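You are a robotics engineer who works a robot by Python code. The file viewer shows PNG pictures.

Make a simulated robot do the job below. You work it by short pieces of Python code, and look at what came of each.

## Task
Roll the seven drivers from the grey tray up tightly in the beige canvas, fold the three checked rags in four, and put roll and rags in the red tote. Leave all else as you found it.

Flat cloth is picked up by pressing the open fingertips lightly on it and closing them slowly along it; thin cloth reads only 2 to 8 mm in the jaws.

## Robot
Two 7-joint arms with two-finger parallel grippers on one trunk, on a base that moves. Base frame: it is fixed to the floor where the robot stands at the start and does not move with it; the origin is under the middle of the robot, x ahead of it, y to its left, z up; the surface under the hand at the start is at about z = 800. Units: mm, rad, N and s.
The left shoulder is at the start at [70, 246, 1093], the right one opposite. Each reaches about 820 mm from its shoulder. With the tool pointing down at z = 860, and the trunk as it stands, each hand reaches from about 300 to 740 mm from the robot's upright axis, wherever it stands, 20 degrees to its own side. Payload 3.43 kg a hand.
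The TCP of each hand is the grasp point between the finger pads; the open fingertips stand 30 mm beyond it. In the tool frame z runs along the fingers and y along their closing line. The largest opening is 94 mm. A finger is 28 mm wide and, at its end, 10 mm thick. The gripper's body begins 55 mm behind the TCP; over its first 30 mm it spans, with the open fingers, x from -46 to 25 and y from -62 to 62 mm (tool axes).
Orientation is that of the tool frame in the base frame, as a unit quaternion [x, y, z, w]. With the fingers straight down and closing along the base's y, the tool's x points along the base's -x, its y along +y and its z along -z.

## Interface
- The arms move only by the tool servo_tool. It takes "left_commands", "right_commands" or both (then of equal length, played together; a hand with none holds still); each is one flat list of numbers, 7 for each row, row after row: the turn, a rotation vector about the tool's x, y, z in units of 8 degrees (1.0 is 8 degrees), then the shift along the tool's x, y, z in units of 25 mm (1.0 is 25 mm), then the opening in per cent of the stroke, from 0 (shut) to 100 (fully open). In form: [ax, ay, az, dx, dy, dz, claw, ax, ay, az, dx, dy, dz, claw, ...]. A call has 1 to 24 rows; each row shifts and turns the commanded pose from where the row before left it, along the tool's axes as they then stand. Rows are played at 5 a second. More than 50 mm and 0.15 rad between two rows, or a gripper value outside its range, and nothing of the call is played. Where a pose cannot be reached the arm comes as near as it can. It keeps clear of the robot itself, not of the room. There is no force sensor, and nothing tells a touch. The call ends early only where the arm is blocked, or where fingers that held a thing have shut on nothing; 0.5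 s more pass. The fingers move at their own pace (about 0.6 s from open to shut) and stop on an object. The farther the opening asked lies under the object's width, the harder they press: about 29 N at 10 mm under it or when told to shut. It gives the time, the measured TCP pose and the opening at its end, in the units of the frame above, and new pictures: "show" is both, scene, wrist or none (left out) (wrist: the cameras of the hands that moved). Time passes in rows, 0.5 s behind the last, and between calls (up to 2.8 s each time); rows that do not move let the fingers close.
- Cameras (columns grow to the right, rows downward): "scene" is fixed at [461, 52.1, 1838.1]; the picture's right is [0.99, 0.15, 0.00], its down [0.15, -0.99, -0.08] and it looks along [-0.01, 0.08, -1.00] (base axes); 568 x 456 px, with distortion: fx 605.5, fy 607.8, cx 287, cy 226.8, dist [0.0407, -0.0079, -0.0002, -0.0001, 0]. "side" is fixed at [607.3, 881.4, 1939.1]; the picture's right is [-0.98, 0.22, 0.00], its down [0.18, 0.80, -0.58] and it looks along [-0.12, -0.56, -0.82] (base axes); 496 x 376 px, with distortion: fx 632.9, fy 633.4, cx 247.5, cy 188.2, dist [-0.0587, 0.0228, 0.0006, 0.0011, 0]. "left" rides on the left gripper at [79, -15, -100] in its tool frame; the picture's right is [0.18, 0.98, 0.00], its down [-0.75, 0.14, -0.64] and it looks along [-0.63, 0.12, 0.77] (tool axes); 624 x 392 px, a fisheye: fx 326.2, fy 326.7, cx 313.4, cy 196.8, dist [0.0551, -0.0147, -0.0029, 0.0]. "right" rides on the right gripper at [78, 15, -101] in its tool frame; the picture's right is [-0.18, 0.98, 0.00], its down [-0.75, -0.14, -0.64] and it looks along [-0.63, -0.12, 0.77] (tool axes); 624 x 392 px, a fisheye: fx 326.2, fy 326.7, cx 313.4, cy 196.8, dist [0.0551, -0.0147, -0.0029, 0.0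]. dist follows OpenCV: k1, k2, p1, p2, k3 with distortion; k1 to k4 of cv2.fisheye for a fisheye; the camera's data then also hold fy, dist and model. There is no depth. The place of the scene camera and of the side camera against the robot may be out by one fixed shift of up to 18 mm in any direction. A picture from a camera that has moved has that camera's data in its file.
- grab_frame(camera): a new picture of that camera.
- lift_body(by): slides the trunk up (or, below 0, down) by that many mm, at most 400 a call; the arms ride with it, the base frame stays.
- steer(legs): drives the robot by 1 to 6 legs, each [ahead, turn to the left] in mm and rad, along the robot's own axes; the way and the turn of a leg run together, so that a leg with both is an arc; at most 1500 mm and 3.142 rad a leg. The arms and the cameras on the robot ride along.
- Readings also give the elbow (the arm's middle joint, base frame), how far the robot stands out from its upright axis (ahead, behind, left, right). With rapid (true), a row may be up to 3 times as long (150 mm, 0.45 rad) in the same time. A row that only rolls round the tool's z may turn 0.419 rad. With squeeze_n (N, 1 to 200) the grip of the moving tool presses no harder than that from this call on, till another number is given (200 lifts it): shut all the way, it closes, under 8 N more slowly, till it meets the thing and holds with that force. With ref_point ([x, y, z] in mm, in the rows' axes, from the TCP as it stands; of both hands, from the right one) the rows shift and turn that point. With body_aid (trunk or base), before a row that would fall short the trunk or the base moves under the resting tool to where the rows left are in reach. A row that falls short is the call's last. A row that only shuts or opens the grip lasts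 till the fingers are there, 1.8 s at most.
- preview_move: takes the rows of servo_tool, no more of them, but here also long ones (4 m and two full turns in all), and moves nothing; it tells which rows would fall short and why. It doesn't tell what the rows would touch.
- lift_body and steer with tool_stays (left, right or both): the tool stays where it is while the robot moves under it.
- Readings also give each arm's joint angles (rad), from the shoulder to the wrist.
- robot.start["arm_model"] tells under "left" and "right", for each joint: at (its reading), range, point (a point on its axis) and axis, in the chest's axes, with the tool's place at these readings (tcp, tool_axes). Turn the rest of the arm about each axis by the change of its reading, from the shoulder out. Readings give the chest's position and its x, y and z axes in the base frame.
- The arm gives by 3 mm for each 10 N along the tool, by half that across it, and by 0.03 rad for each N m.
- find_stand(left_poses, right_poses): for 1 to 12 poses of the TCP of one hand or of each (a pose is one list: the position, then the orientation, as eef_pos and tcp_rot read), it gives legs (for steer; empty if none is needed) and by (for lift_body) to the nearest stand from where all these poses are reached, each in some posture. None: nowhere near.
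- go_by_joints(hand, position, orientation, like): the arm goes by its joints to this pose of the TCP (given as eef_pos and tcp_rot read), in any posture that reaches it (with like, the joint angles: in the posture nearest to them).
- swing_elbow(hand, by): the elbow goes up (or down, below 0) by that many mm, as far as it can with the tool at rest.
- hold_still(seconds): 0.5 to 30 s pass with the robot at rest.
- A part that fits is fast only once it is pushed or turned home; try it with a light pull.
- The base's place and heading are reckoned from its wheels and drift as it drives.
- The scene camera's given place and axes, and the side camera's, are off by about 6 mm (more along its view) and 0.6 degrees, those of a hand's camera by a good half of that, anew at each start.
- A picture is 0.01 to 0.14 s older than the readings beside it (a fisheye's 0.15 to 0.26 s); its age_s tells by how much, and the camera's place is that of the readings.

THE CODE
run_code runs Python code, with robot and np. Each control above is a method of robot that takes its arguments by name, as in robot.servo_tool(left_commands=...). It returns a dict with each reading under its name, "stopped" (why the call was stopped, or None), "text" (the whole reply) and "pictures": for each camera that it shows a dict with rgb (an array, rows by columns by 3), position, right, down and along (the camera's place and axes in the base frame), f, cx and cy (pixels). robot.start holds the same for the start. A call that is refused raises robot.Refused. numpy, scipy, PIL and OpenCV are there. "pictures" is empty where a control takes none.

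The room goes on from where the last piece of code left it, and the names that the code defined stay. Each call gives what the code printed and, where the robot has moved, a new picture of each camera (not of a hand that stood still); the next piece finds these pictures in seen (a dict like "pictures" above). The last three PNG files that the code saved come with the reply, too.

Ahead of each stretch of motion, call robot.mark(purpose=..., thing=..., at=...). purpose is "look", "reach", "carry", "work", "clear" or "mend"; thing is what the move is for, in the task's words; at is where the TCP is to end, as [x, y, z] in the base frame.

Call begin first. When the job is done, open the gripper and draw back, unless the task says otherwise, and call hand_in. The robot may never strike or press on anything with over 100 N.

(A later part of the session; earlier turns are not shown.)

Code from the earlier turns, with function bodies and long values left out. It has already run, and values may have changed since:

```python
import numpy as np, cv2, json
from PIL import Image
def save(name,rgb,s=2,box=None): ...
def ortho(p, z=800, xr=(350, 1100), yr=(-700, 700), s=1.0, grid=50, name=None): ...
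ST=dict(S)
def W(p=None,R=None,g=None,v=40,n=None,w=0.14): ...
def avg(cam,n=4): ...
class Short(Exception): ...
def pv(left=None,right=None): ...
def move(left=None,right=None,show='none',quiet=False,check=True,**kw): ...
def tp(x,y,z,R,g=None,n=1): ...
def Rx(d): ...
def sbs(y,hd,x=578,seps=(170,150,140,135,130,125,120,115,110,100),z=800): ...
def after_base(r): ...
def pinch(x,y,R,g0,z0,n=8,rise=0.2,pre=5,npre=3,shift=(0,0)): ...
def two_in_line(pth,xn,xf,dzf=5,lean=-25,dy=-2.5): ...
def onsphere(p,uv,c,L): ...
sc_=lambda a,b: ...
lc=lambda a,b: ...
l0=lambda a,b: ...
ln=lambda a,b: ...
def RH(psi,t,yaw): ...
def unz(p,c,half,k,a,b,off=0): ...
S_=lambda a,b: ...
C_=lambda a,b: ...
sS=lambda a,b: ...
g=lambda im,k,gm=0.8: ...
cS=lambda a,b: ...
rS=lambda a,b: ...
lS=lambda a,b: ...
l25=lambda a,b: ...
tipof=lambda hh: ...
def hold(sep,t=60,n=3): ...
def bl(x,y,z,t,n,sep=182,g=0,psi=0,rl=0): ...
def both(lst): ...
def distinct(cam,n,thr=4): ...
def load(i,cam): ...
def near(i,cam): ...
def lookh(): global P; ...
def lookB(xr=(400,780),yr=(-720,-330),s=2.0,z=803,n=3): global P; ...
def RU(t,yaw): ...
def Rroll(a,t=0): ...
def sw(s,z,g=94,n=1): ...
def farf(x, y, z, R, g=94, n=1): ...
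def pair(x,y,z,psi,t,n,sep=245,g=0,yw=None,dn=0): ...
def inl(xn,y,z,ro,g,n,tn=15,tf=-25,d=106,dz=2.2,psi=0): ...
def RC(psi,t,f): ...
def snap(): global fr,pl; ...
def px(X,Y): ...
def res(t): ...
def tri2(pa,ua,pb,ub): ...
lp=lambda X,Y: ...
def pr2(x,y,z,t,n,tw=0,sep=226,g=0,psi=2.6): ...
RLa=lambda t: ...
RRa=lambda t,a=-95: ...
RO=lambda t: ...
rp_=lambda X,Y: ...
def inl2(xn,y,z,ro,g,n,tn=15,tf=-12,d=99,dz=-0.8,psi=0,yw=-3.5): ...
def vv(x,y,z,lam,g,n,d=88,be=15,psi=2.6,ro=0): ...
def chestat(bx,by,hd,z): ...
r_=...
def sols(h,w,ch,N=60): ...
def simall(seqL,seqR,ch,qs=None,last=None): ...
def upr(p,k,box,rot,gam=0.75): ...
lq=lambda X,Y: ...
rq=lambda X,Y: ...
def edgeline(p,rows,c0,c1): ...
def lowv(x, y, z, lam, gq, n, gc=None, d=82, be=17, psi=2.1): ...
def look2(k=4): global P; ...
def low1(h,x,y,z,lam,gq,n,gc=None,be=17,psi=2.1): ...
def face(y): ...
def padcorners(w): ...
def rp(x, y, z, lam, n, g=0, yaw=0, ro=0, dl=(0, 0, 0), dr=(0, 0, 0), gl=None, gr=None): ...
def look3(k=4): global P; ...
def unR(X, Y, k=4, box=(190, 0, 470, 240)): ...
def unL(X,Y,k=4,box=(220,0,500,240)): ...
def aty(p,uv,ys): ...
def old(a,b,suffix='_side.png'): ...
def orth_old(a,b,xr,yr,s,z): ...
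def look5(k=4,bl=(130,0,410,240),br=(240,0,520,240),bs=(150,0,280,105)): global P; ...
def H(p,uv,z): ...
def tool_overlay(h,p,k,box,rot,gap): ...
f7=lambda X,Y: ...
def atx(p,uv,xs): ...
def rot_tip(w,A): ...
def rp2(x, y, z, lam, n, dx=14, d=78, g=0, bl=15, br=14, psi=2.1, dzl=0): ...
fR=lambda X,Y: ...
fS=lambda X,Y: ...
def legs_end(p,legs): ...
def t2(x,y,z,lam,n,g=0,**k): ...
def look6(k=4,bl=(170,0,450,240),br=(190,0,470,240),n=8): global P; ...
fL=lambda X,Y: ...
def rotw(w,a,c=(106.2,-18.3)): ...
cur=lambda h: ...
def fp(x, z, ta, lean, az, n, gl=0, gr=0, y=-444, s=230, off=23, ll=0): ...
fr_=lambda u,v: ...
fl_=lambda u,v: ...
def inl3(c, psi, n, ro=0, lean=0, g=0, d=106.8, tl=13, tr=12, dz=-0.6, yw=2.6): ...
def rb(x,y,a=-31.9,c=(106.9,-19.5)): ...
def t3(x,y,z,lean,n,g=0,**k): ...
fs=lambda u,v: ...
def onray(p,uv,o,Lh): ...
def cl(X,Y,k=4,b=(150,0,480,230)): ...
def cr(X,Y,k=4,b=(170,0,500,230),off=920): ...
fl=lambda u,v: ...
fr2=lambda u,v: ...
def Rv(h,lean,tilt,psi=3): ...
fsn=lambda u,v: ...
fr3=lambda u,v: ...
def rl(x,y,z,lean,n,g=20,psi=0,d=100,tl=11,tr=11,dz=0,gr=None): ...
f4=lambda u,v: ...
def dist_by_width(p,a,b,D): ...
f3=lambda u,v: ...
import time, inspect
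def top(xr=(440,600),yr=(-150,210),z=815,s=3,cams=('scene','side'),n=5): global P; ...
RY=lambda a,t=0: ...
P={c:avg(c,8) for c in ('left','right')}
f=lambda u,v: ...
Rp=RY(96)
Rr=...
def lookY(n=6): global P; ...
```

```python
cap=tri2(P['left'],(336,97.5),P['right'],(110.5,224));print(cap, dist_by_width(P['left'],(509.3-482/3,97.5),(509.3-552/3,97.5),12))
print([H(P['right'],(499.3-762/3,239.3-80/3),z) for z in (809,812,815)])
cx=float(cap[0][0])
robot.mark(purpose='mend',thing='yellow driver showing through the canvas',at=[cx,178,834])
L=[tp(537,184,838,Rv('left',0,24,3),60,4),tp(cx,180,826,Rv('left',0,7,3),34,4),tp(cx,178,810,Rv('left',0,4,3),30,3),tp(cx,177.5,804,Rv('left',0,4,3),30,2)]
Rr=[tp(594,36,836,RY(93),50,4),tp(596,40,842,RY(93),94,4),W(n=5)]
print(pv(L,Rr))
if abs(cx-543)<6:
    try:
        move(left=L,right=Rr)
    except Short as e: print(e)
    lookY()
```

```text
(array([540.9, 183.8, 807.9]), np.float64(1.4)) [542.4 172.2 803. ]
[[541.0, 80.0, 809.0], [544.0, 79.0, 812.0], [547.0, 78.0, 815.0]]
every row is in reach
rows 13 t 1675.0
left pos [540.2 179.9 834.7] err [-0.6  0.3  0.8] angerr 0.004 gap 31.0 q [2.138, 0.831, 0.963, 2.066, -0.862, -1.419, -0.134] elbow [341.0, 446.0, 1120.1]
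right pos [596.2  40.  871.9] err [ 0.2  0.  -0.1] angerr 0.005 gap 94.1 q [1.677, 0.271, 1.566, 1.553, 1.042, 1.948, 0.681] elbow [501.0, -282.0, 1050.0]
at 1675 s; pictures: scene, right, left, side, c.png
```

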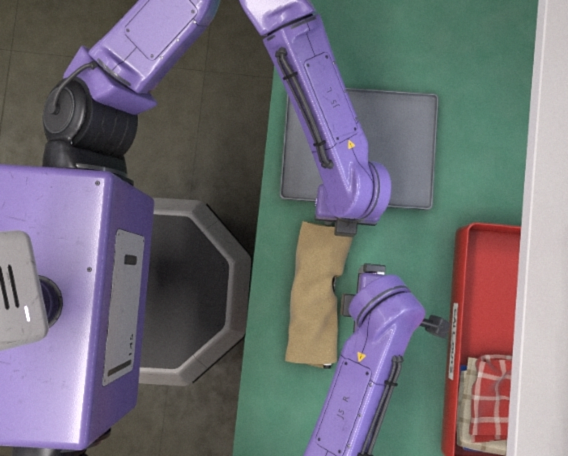

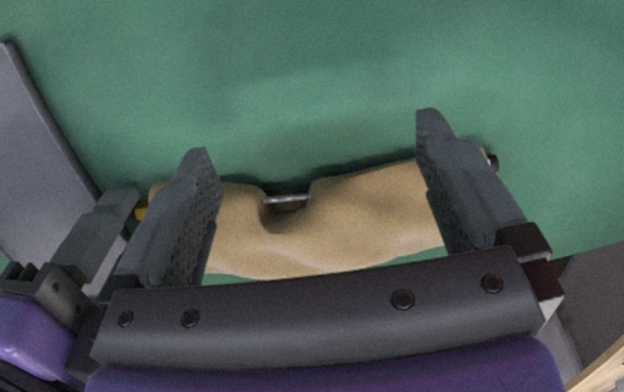

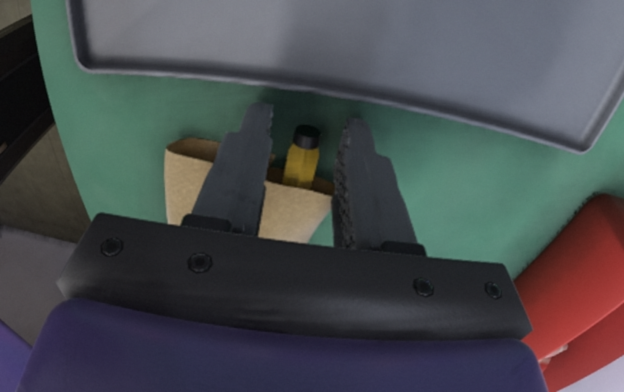

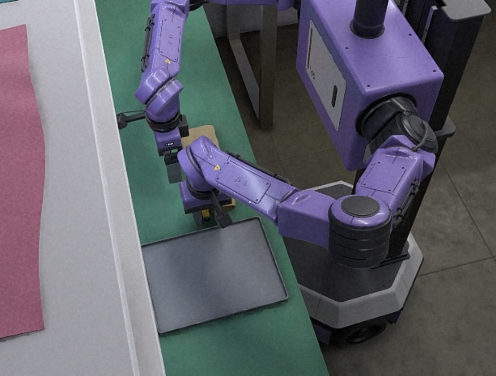

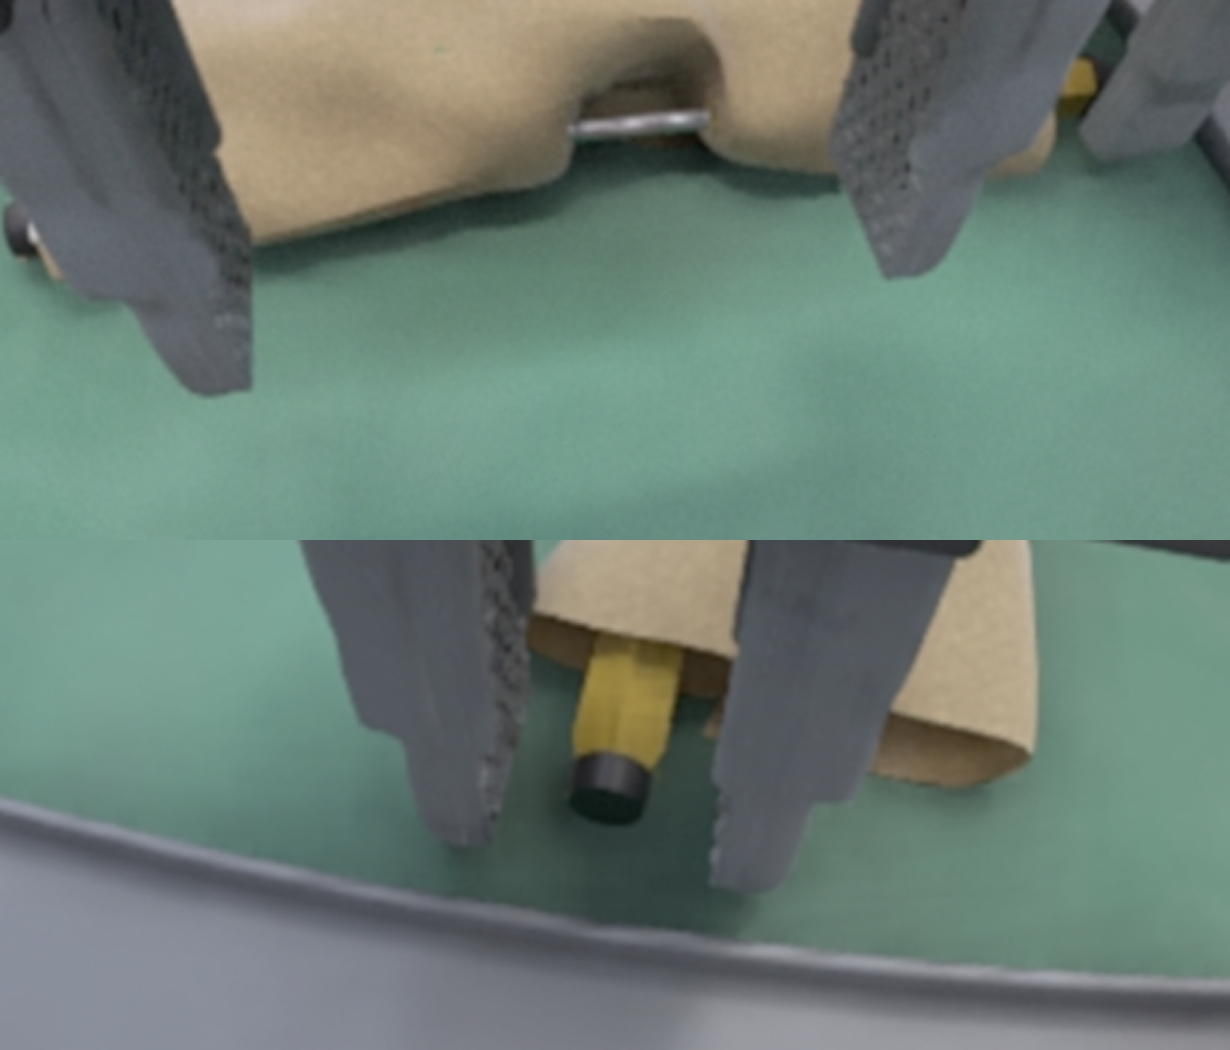

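```python
RL=lambda psi,t=4: Rv('left',0,t,psi)
try:
    move(left=[tp(541,176.5,804,RL(2),18,2),tp(541,176.5,804,RL(2),0,1),W(n=5)],squeeze_n=15)
    if ST['left_finger_gap']>9:
        move(left=[tp(541,183,806.5,RL(2,3),0,4),tp(542,183,806.5,RL(13,3),0,6)],squeeze_n=15)
except Short as e: print(e)
lookY()
```

```text
rows 8 t 1677.1
left pos [540.8 178.7 834.4] err [-0.1  0.1  0.5] angerr 0.006 gap 15.4 q [2.135, 0.826, 0.967, 2.061, -0.86, -1.419, -0.15] elbow [342.0, 445.0, 1120.0]
rows 10 t 1679.6
left pos [540.9 185.  836.9] err [-0.7  0.5  0.4] angerr 0.006 gap 15.4 q [2.189, 0.819, 0.916, 2.072, -0.86, -1.398, 0.023] elbow [338.0, 444.0, 1130.0]
at 1680 s; pictures: scene, left, side, c.png
```

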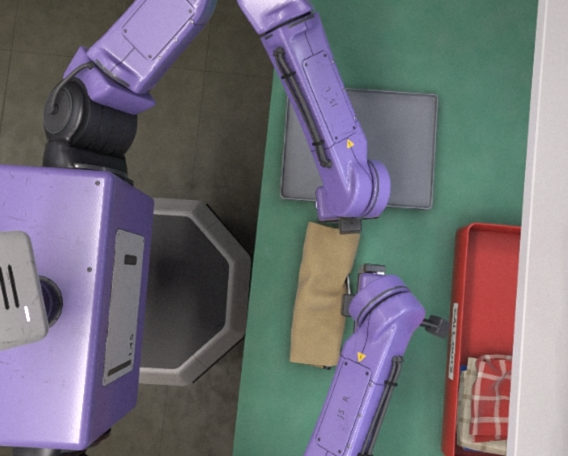

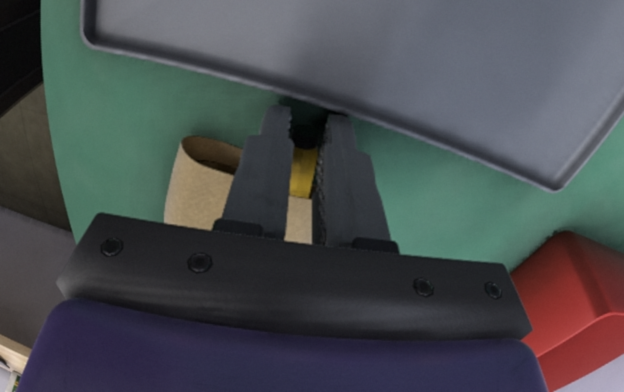

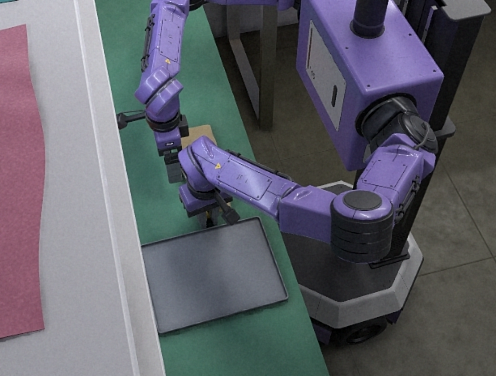

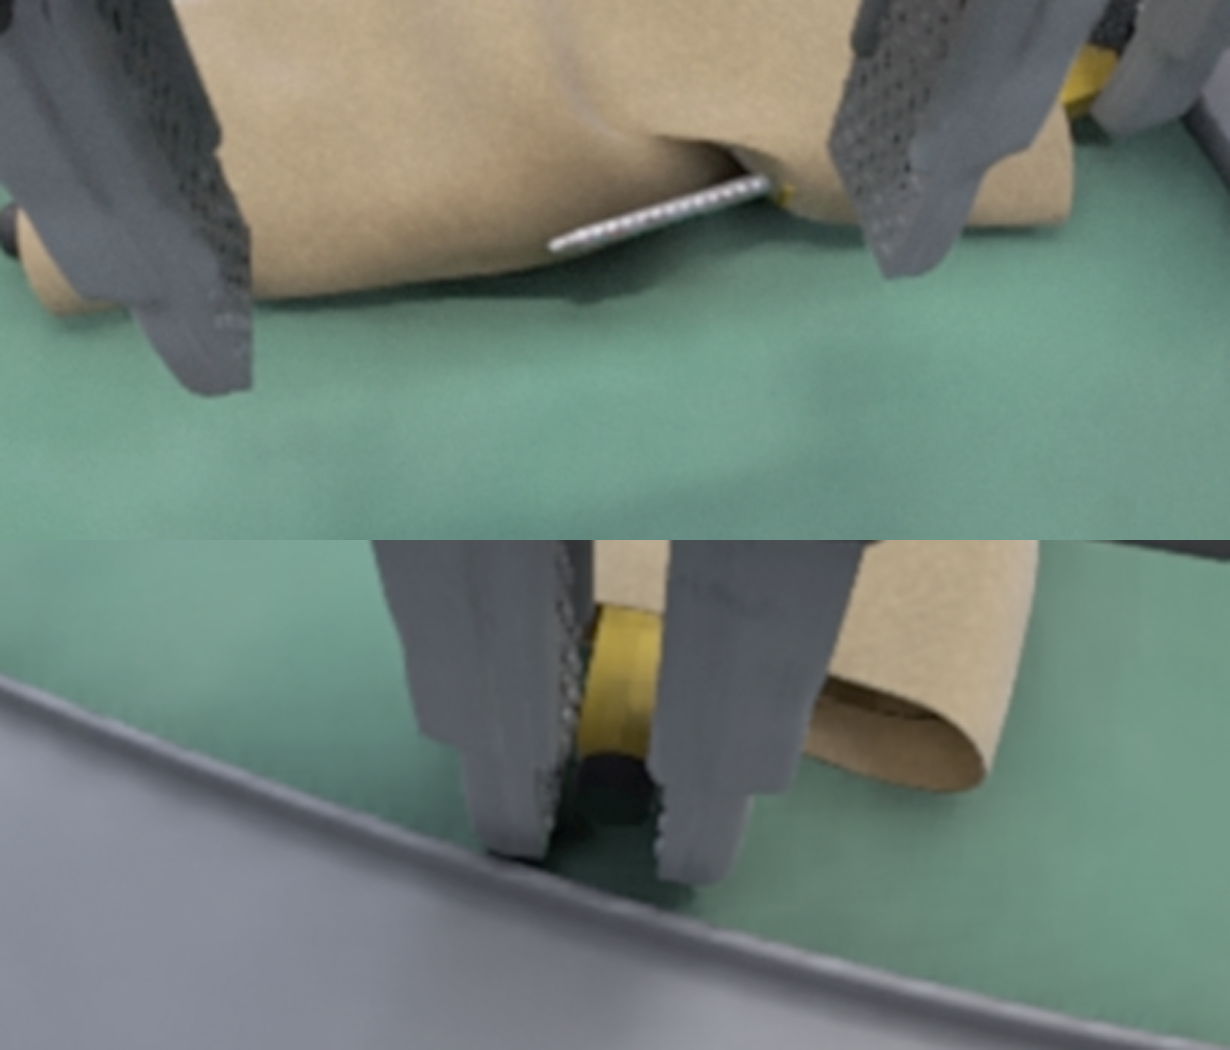

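```python
S=avg('scene',5)
save('a.png',S['rgb'],6,(270,170,450,300))
pl=P['left'];pr=P['right']
print(tri2(pl,(86,42),pr,(0,0)) if False else '')
for z in (808,812,816,820,825): print(z,H(pl,(556,187),z),H(pl,(86,42),z),'scene',H(S,(432,208),z),H(S,(282,198),z))
for z in (810,814,818): print(z,H(pr,(499.3-550/3,239.3-246/3),z),H(pr,(499.3-780/3,239.3-185/3),z))
Image.fromarray(g(ortho(P['right'],814,(470,610),(-90,200),4,grid=20),1,0.8)).save('b.png')
```

```text
808 [689.0, 219.0, 808.0] [433.0, 196.0, 808.0] scene [687.0, 208.0, 808.0] [433.0, 189.0, 808.0]
812 [684.0, 220.0, 812.0] [435.0, 198.0, 812.0] scene [686.0, 208.0, 812.0] [433.0, 189.0, 812.0]
816 [678.0, 222.0, 816.0] [438.0, 200.0, 816.0] scene [685.0, 207.0, 816.0] [433.0, 188.0, 816.0]
820 [673.0, 223.0, 820.0] [440.0, 202.0, 820.0] scene [685.0, 207.0, 820.0] [433.0, 188.0, 820.0]
825 [666.0, 225.0, 825.0] [444.0, 204.0, 825.0] scene [683.0, 206.0, 825.0] [433.0, 187.0, 825.0]
810 [571.0, 42.0, 810.0] [563.0, 91.0, 810.0]
814 [574.0, 42.0, 814.0] [566.0, 89.0, 814.0]
818 [576.0, 41.0, 818.0] [569.0, 88.0, 818.0]
at 1680 s; pictures: a.png, b.png
```

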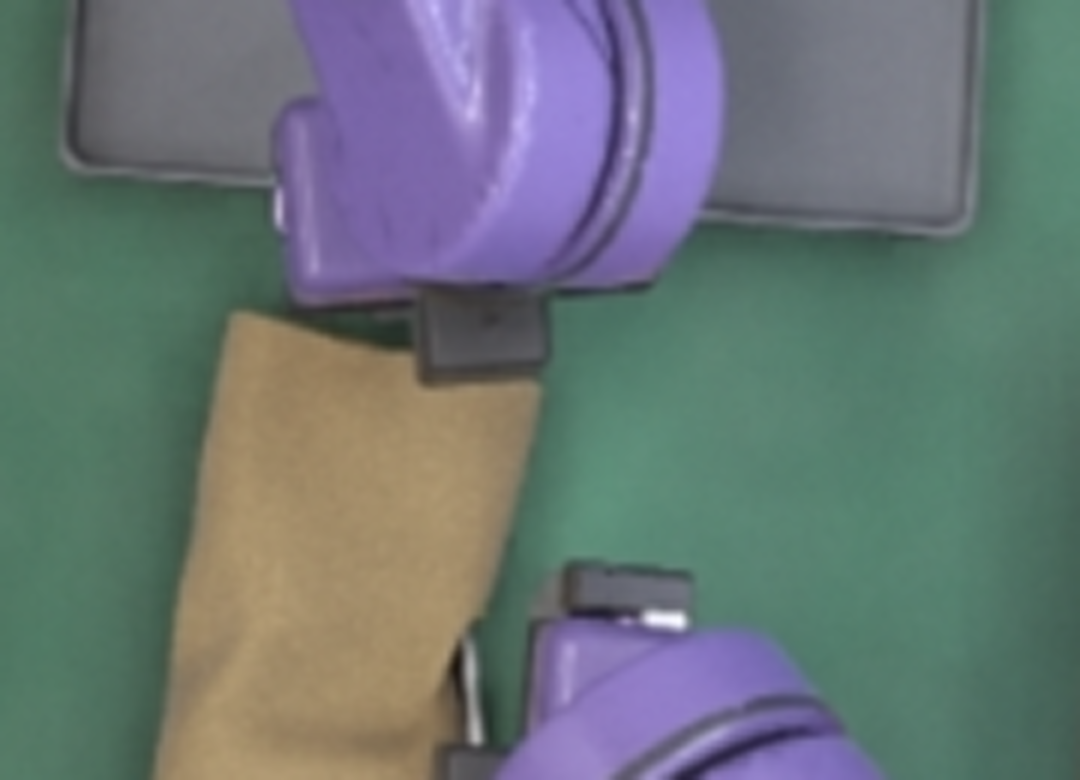

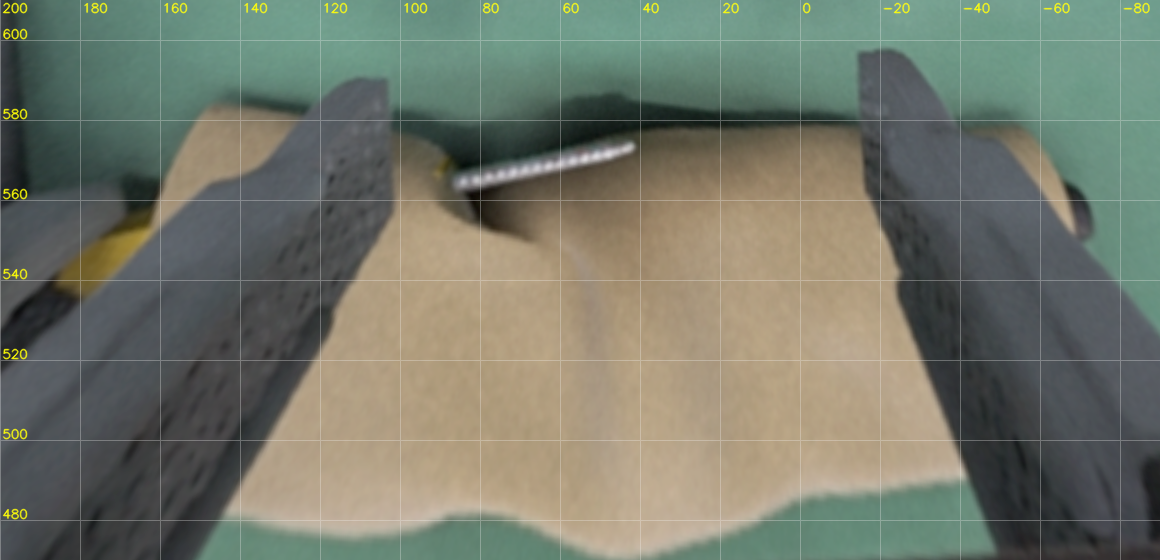

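```python
try:
    move(left=[tp(542,182,815,RL(13,-1),0,3),tp(539,196,815.5,RL(13,-1),0,4),tp(543,196,815.5,RL(3,-1),0,6)],squeeze_n=15)
except Short as e: print(e)
lookY()
Image.fromarray(g(ortho(P['right'],814,(470,610),(-90,200),4,grid=20),1,0.8)).save('b.png')
```

```text
rows 13 t 1682.8
left pos [542.8 196.  845.5] err [-0.2  0.5  0. ] angerr 0.006 gap 15.4 q [2.197, 0.808, 0.93, 2.053, -0.826, -1.503, -0.108] elbow [339.0, 441.0, 1132.0]
at 1683 s; pictures: scene, left, side, c.png, b.png
```

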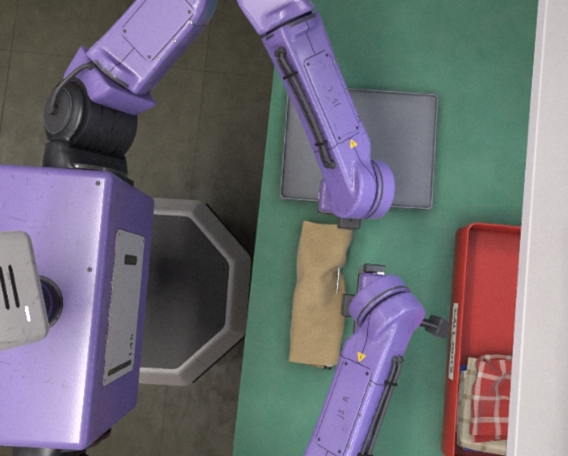

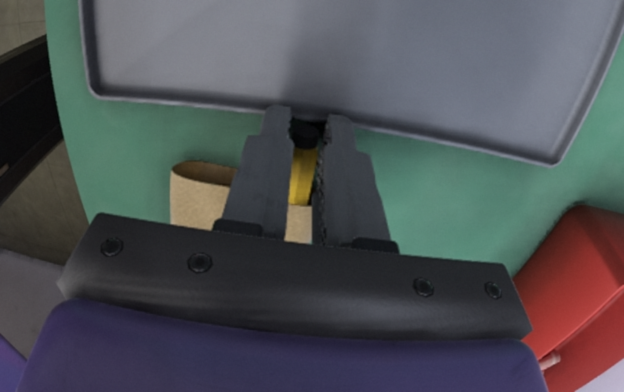

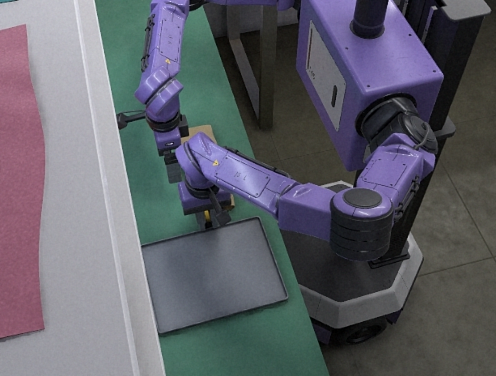

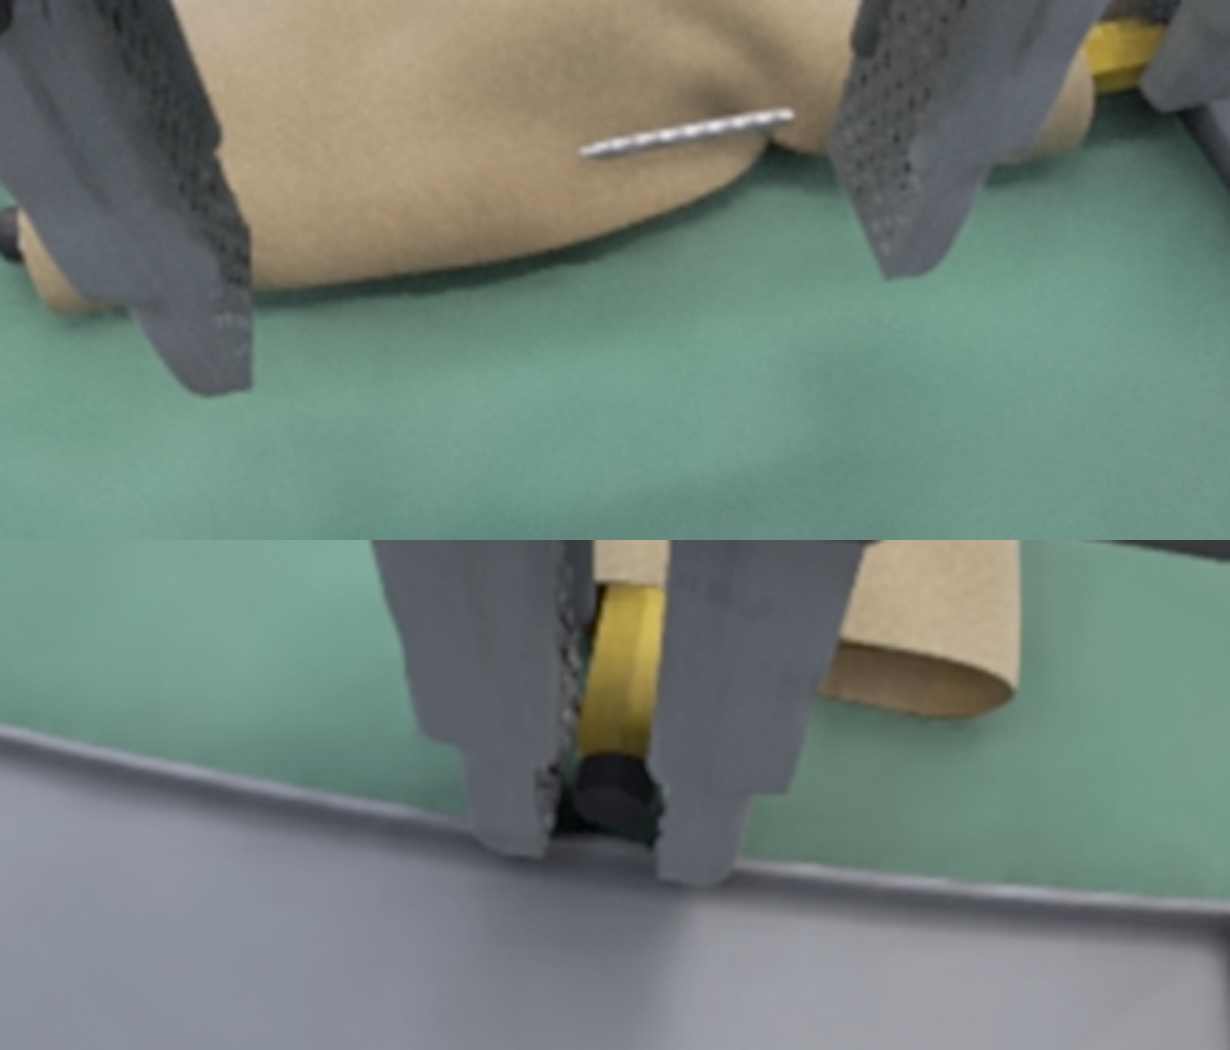

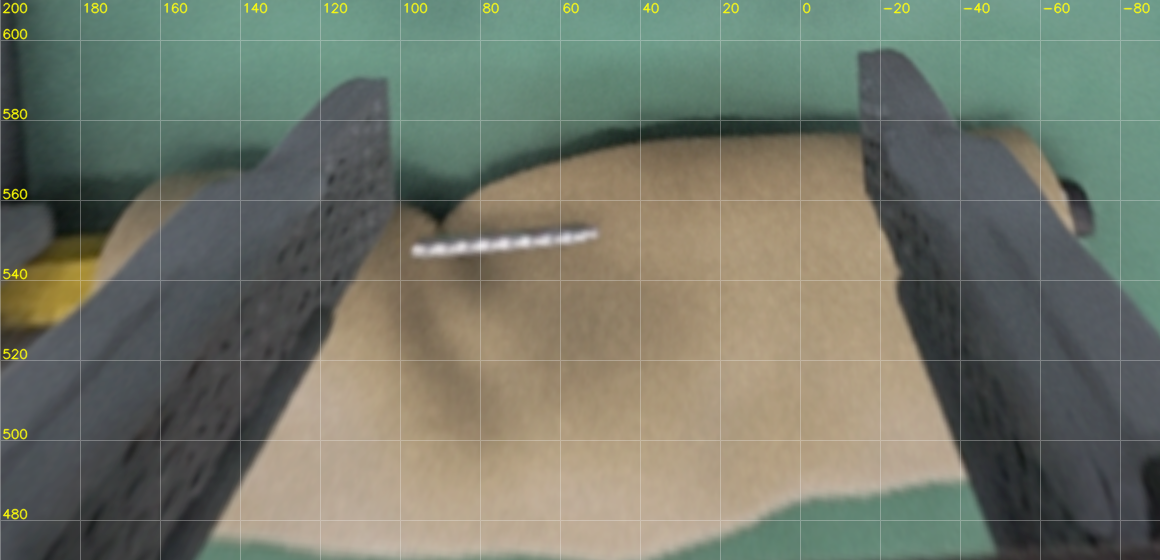

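```python
try:
    move(left=[tp(541,220,816.5,RL(3,-1.5),0,4),tp(538,243,817.5,RL(2.5,-2.5),0,5)],squeeze_n=15)
except Short as e: print(e)
lookY()
Image.fromarray(g(ortho(P['right'],814,(470,610),(-90,200),4,grid=20),1,0.8)).save('b.png')
print(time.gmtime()[3:5])
```

```text
rows 9 t 1685.6
left pos [537.5 241.5 848.2] err [-0.6 -0.2  0.7] angerr 0.012 gap 15.4 q [2.231, 0.944, 0.89, 2.079, -0.846, -1.58, -0.171] elbow [310.0, 467.0, 1121.0]
(15, 54)
at 1686 s; pictures: scene, left, side, c.png, b.png
```

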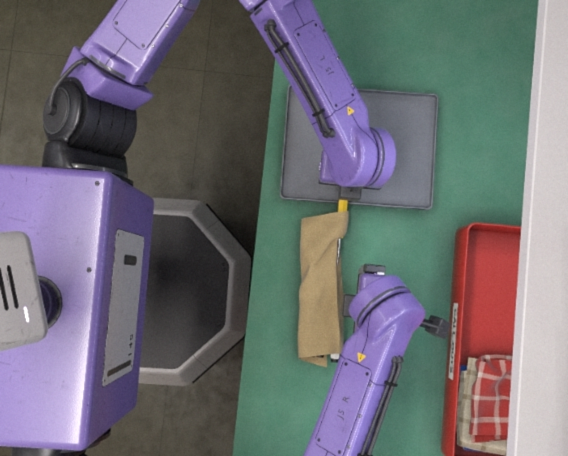

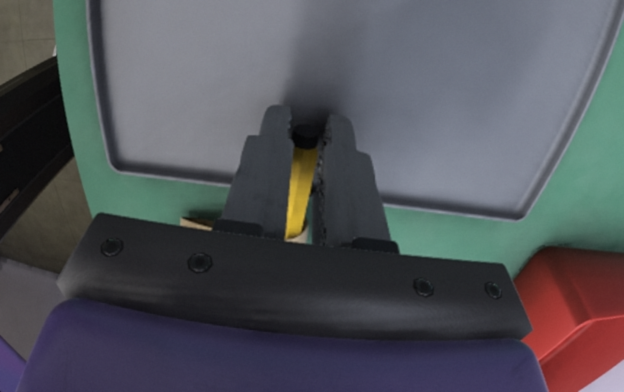

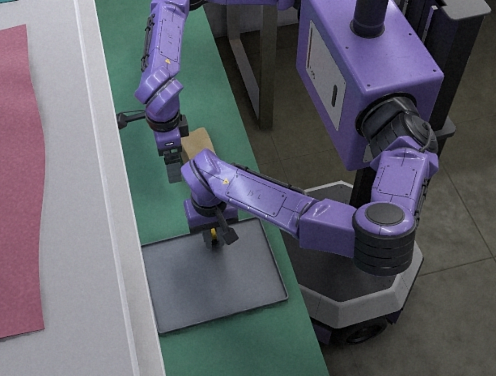

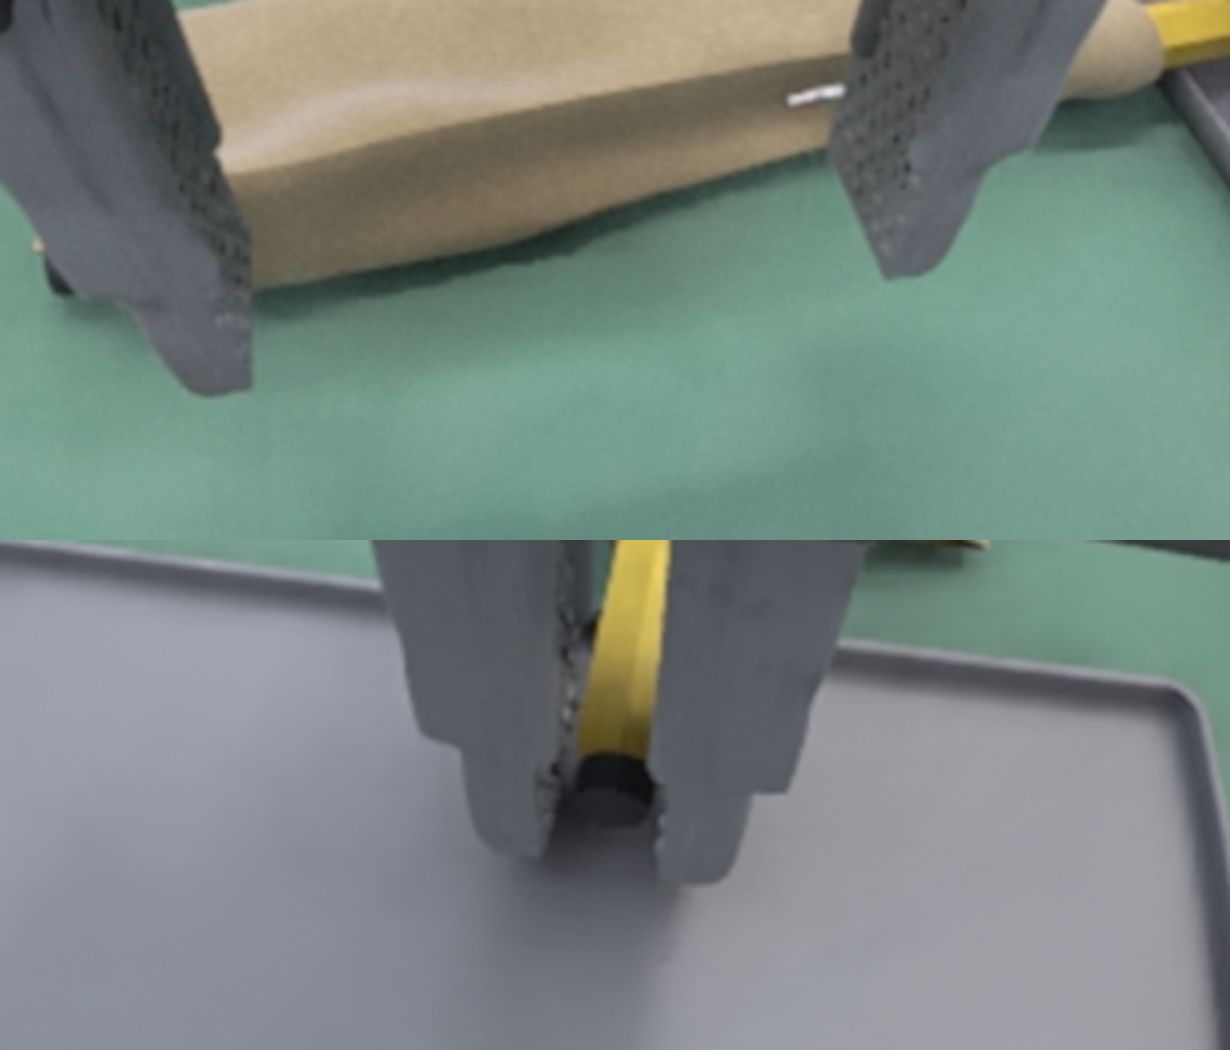

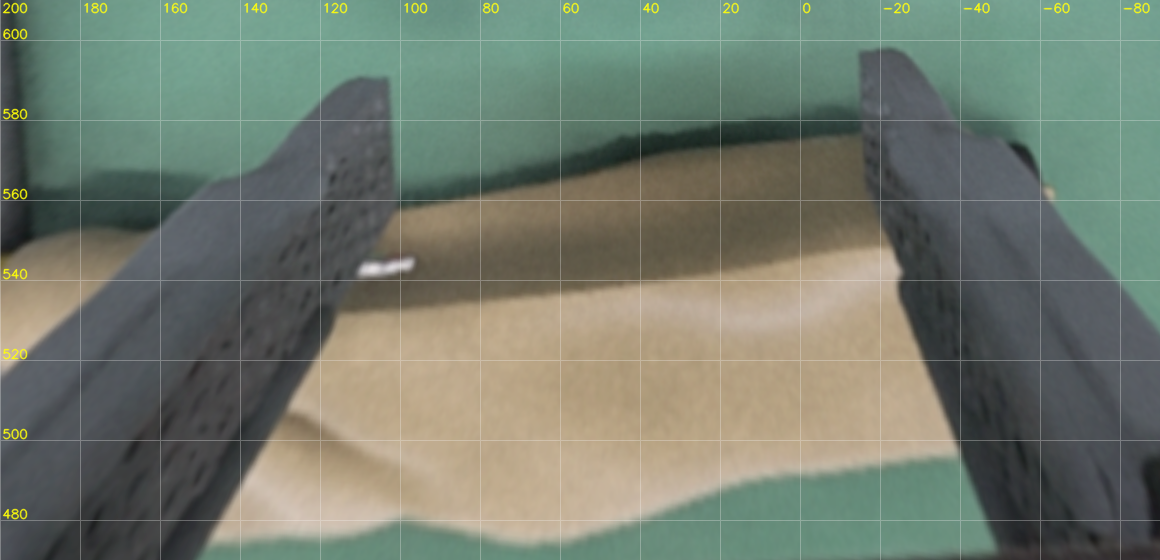

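```python
P={c:avg(c,10) for c in ('scene','side','left','right')}
a=ortho(P['scene'],815,(440,620),(-110,250),3.3,grid=50)
Image.fromarray(a).save('a.png')
save('b.png',g(P['right']['rgb'],1,0.7)[::-1,::-1],5,(300,110,560,260))
```

```text
at 1686 s; pictures: a.png, b.png
```

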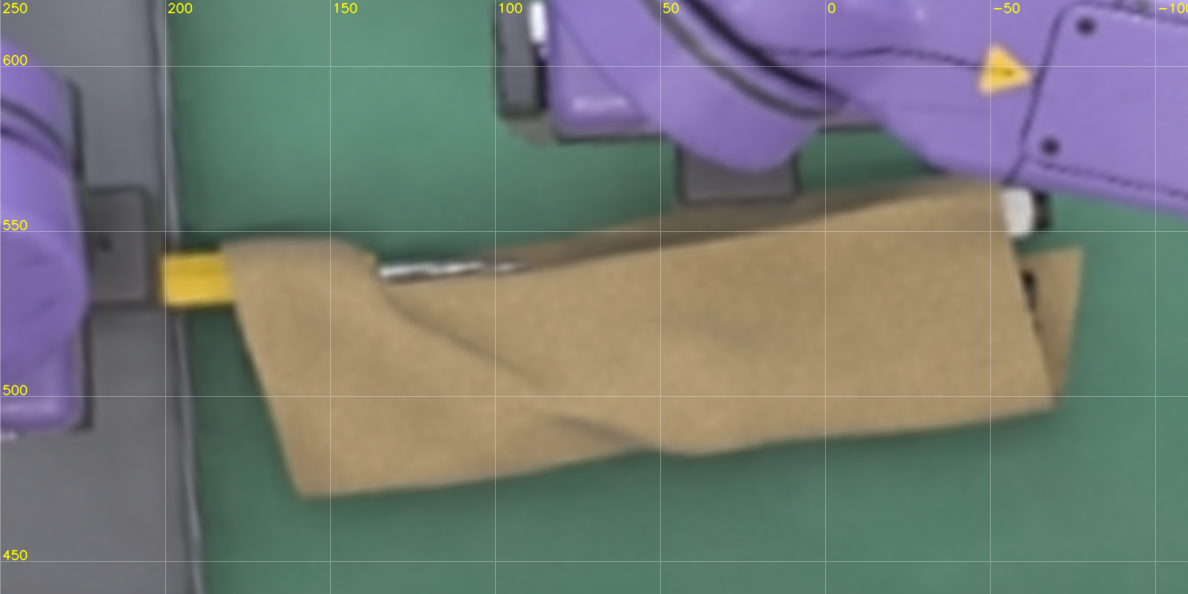

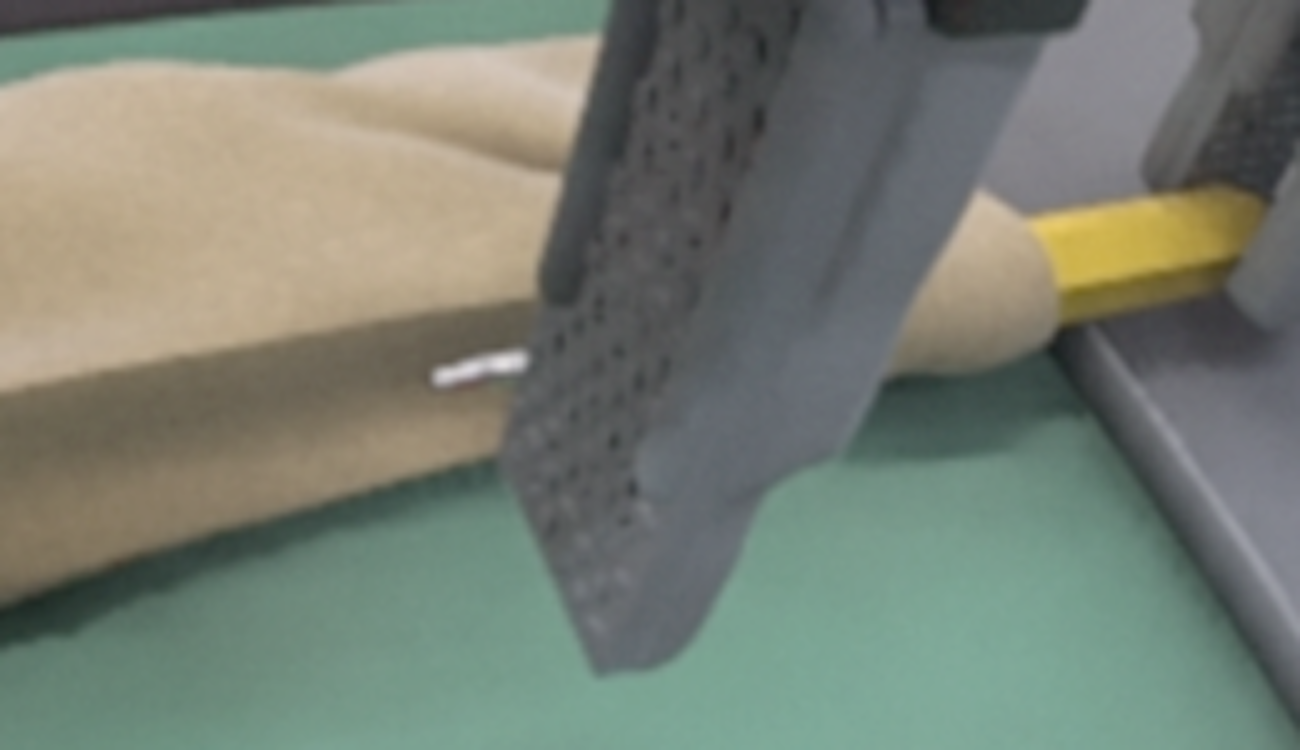

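```python
Rg=Rv('right',0,0,8)
robot.mark(purpose='mend',thing='canvas roll, held while the yellow driver is pulled free',at=[535,-30,833.5])
Rr=[tp(580,20,858,RY(68),94,4),tp(548,-20,862,RY(28),94,5),tp(535,-30,846,Rg,94,4),tp(535,-30,818,Rg,94,3),tp(535,-30,803.8,Rg,94,3)]
try:
    move(right=Rr)
except Short as e: print(e)
def look2(n=6):
    global P
    P={c:avg(c,n) for c in ('scene','side','left','right')}
    a=cv2.resize(np.ascontiguousarray(g(P['right']['rgb'],1,0.7)[50:270,110:510][::-1,::-1]),None,fx=3,fy=3,interpolation=cv2.INTER_CUBIC)
    b=cv2.resize(np.ascontiguousarray(g(P['left']['rgb'],1,0.7)[50:270,110:510][::-1,::-1]),None,fx=3,fy=3,interpolation=cv2.INTER_CUBIC)
    Image.fromarray(np.vstack([a,b])).save('c.png')
look2()
```

```text
rows 19 t 1690.0
right pos [535.3 -30.4 834.4] err [ 0.3 -0.4  0.6] angerr 0.004 gap 94.1 q [1.422, 0.545, 1.728, 1.976, 0.771, 2.091, 2.224] elbow [483.0, -360.0, 986.0]
at 1690 s; pictures: scene, right, side, c.png
```

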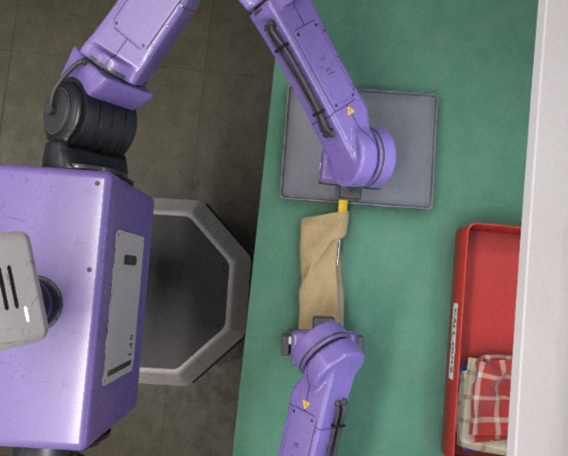

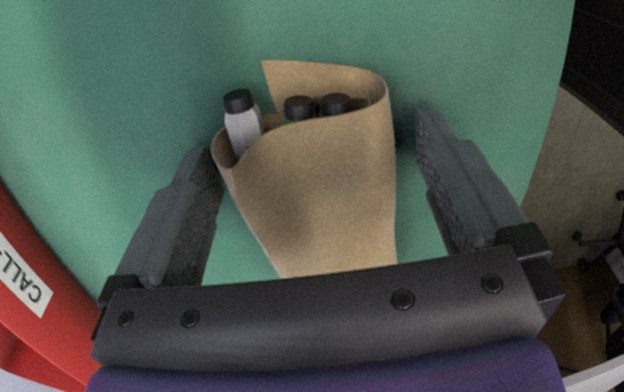

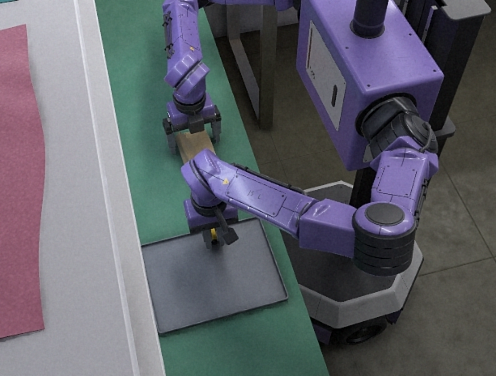

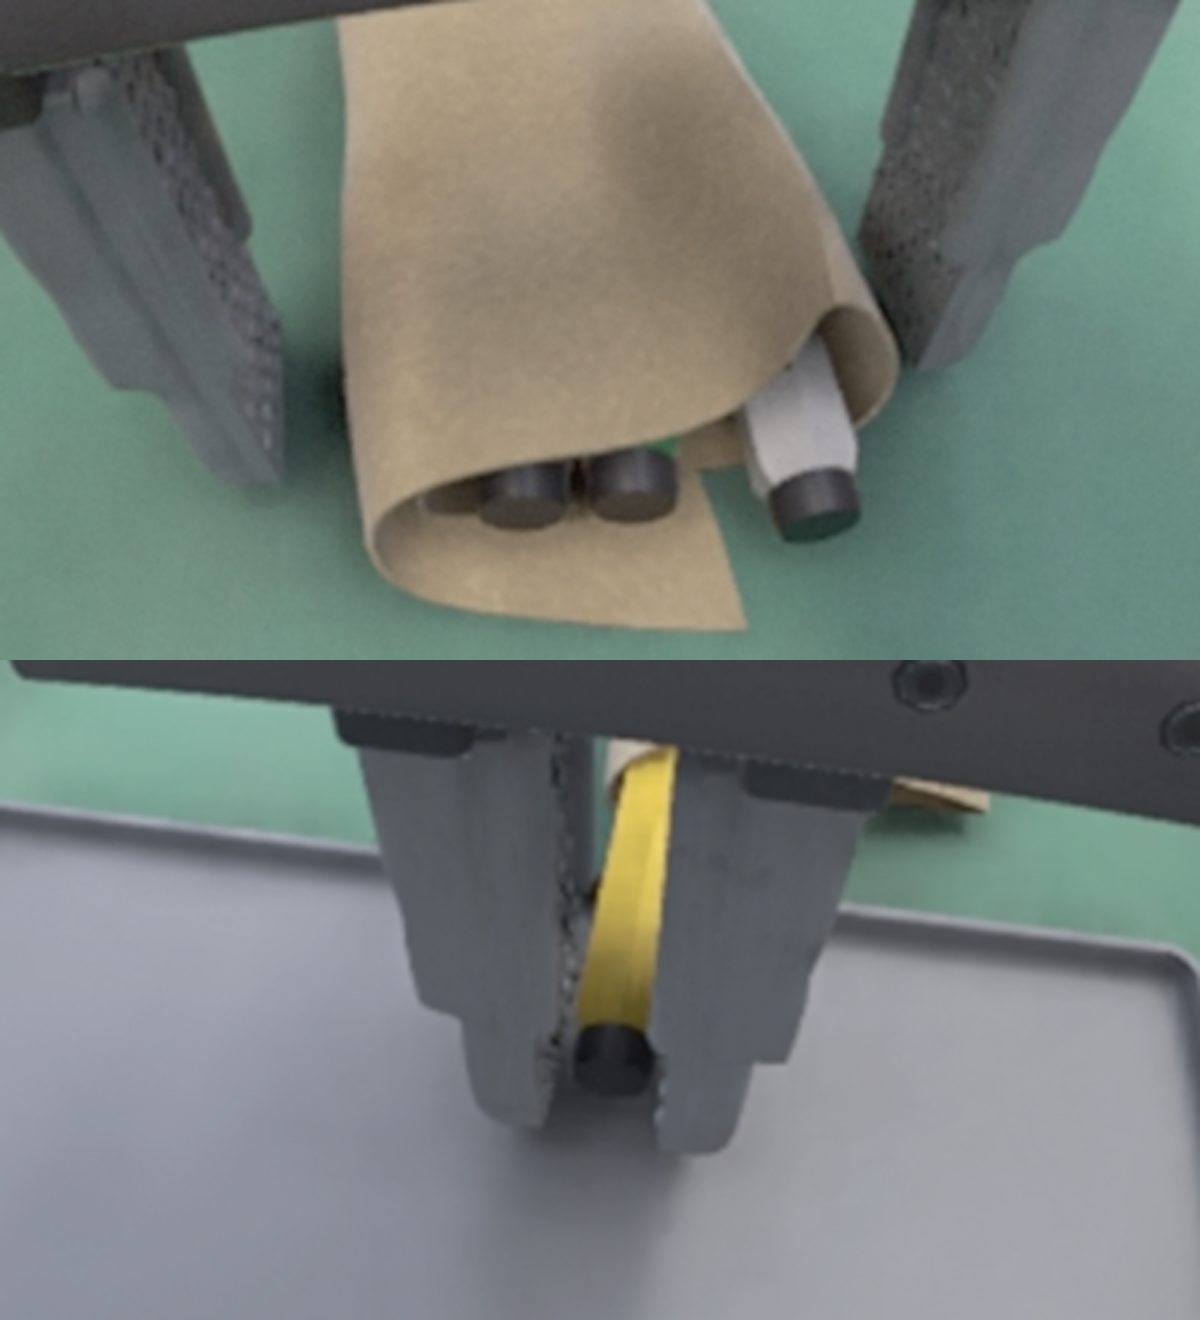

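```python
try:
    move(right=[tp(533,-30,803.8,Rg,76,2),tp(531,-30,803.8,Rg,60,4),tp(530,-30,803.8,Rg,30,2),W(n=12)],squeeze_n=4)
    robot.hold_still(seconds=1.0)
except Short as e: print(e)
look2()
r_=robot.grab_frame(camera='right');print(r_['right_finger_gap'])
```

```text
rows 20 t 1701.3
right pos [530.7 -30.2 834.1] err [ 0.7 -0.2  0.3] angerr 0.003 gap 48.6 q [1.419, 0.546, 1.73, 1.99, 0.773, 2.093, 2.236] elbow [483.0, -360.0, 985.0]
Traceback (most recent call last):
  File "code608", line 6, in <module>
    r_=robot.grab_frame(camera='right');print(r_['right_finger_gap'])
                                              ~~^^^^^^^^^^^^^^^^^^^^
KeyError: 'right_finger_gap'
at 1702 s; pictures: scene, right, side, c.png
```

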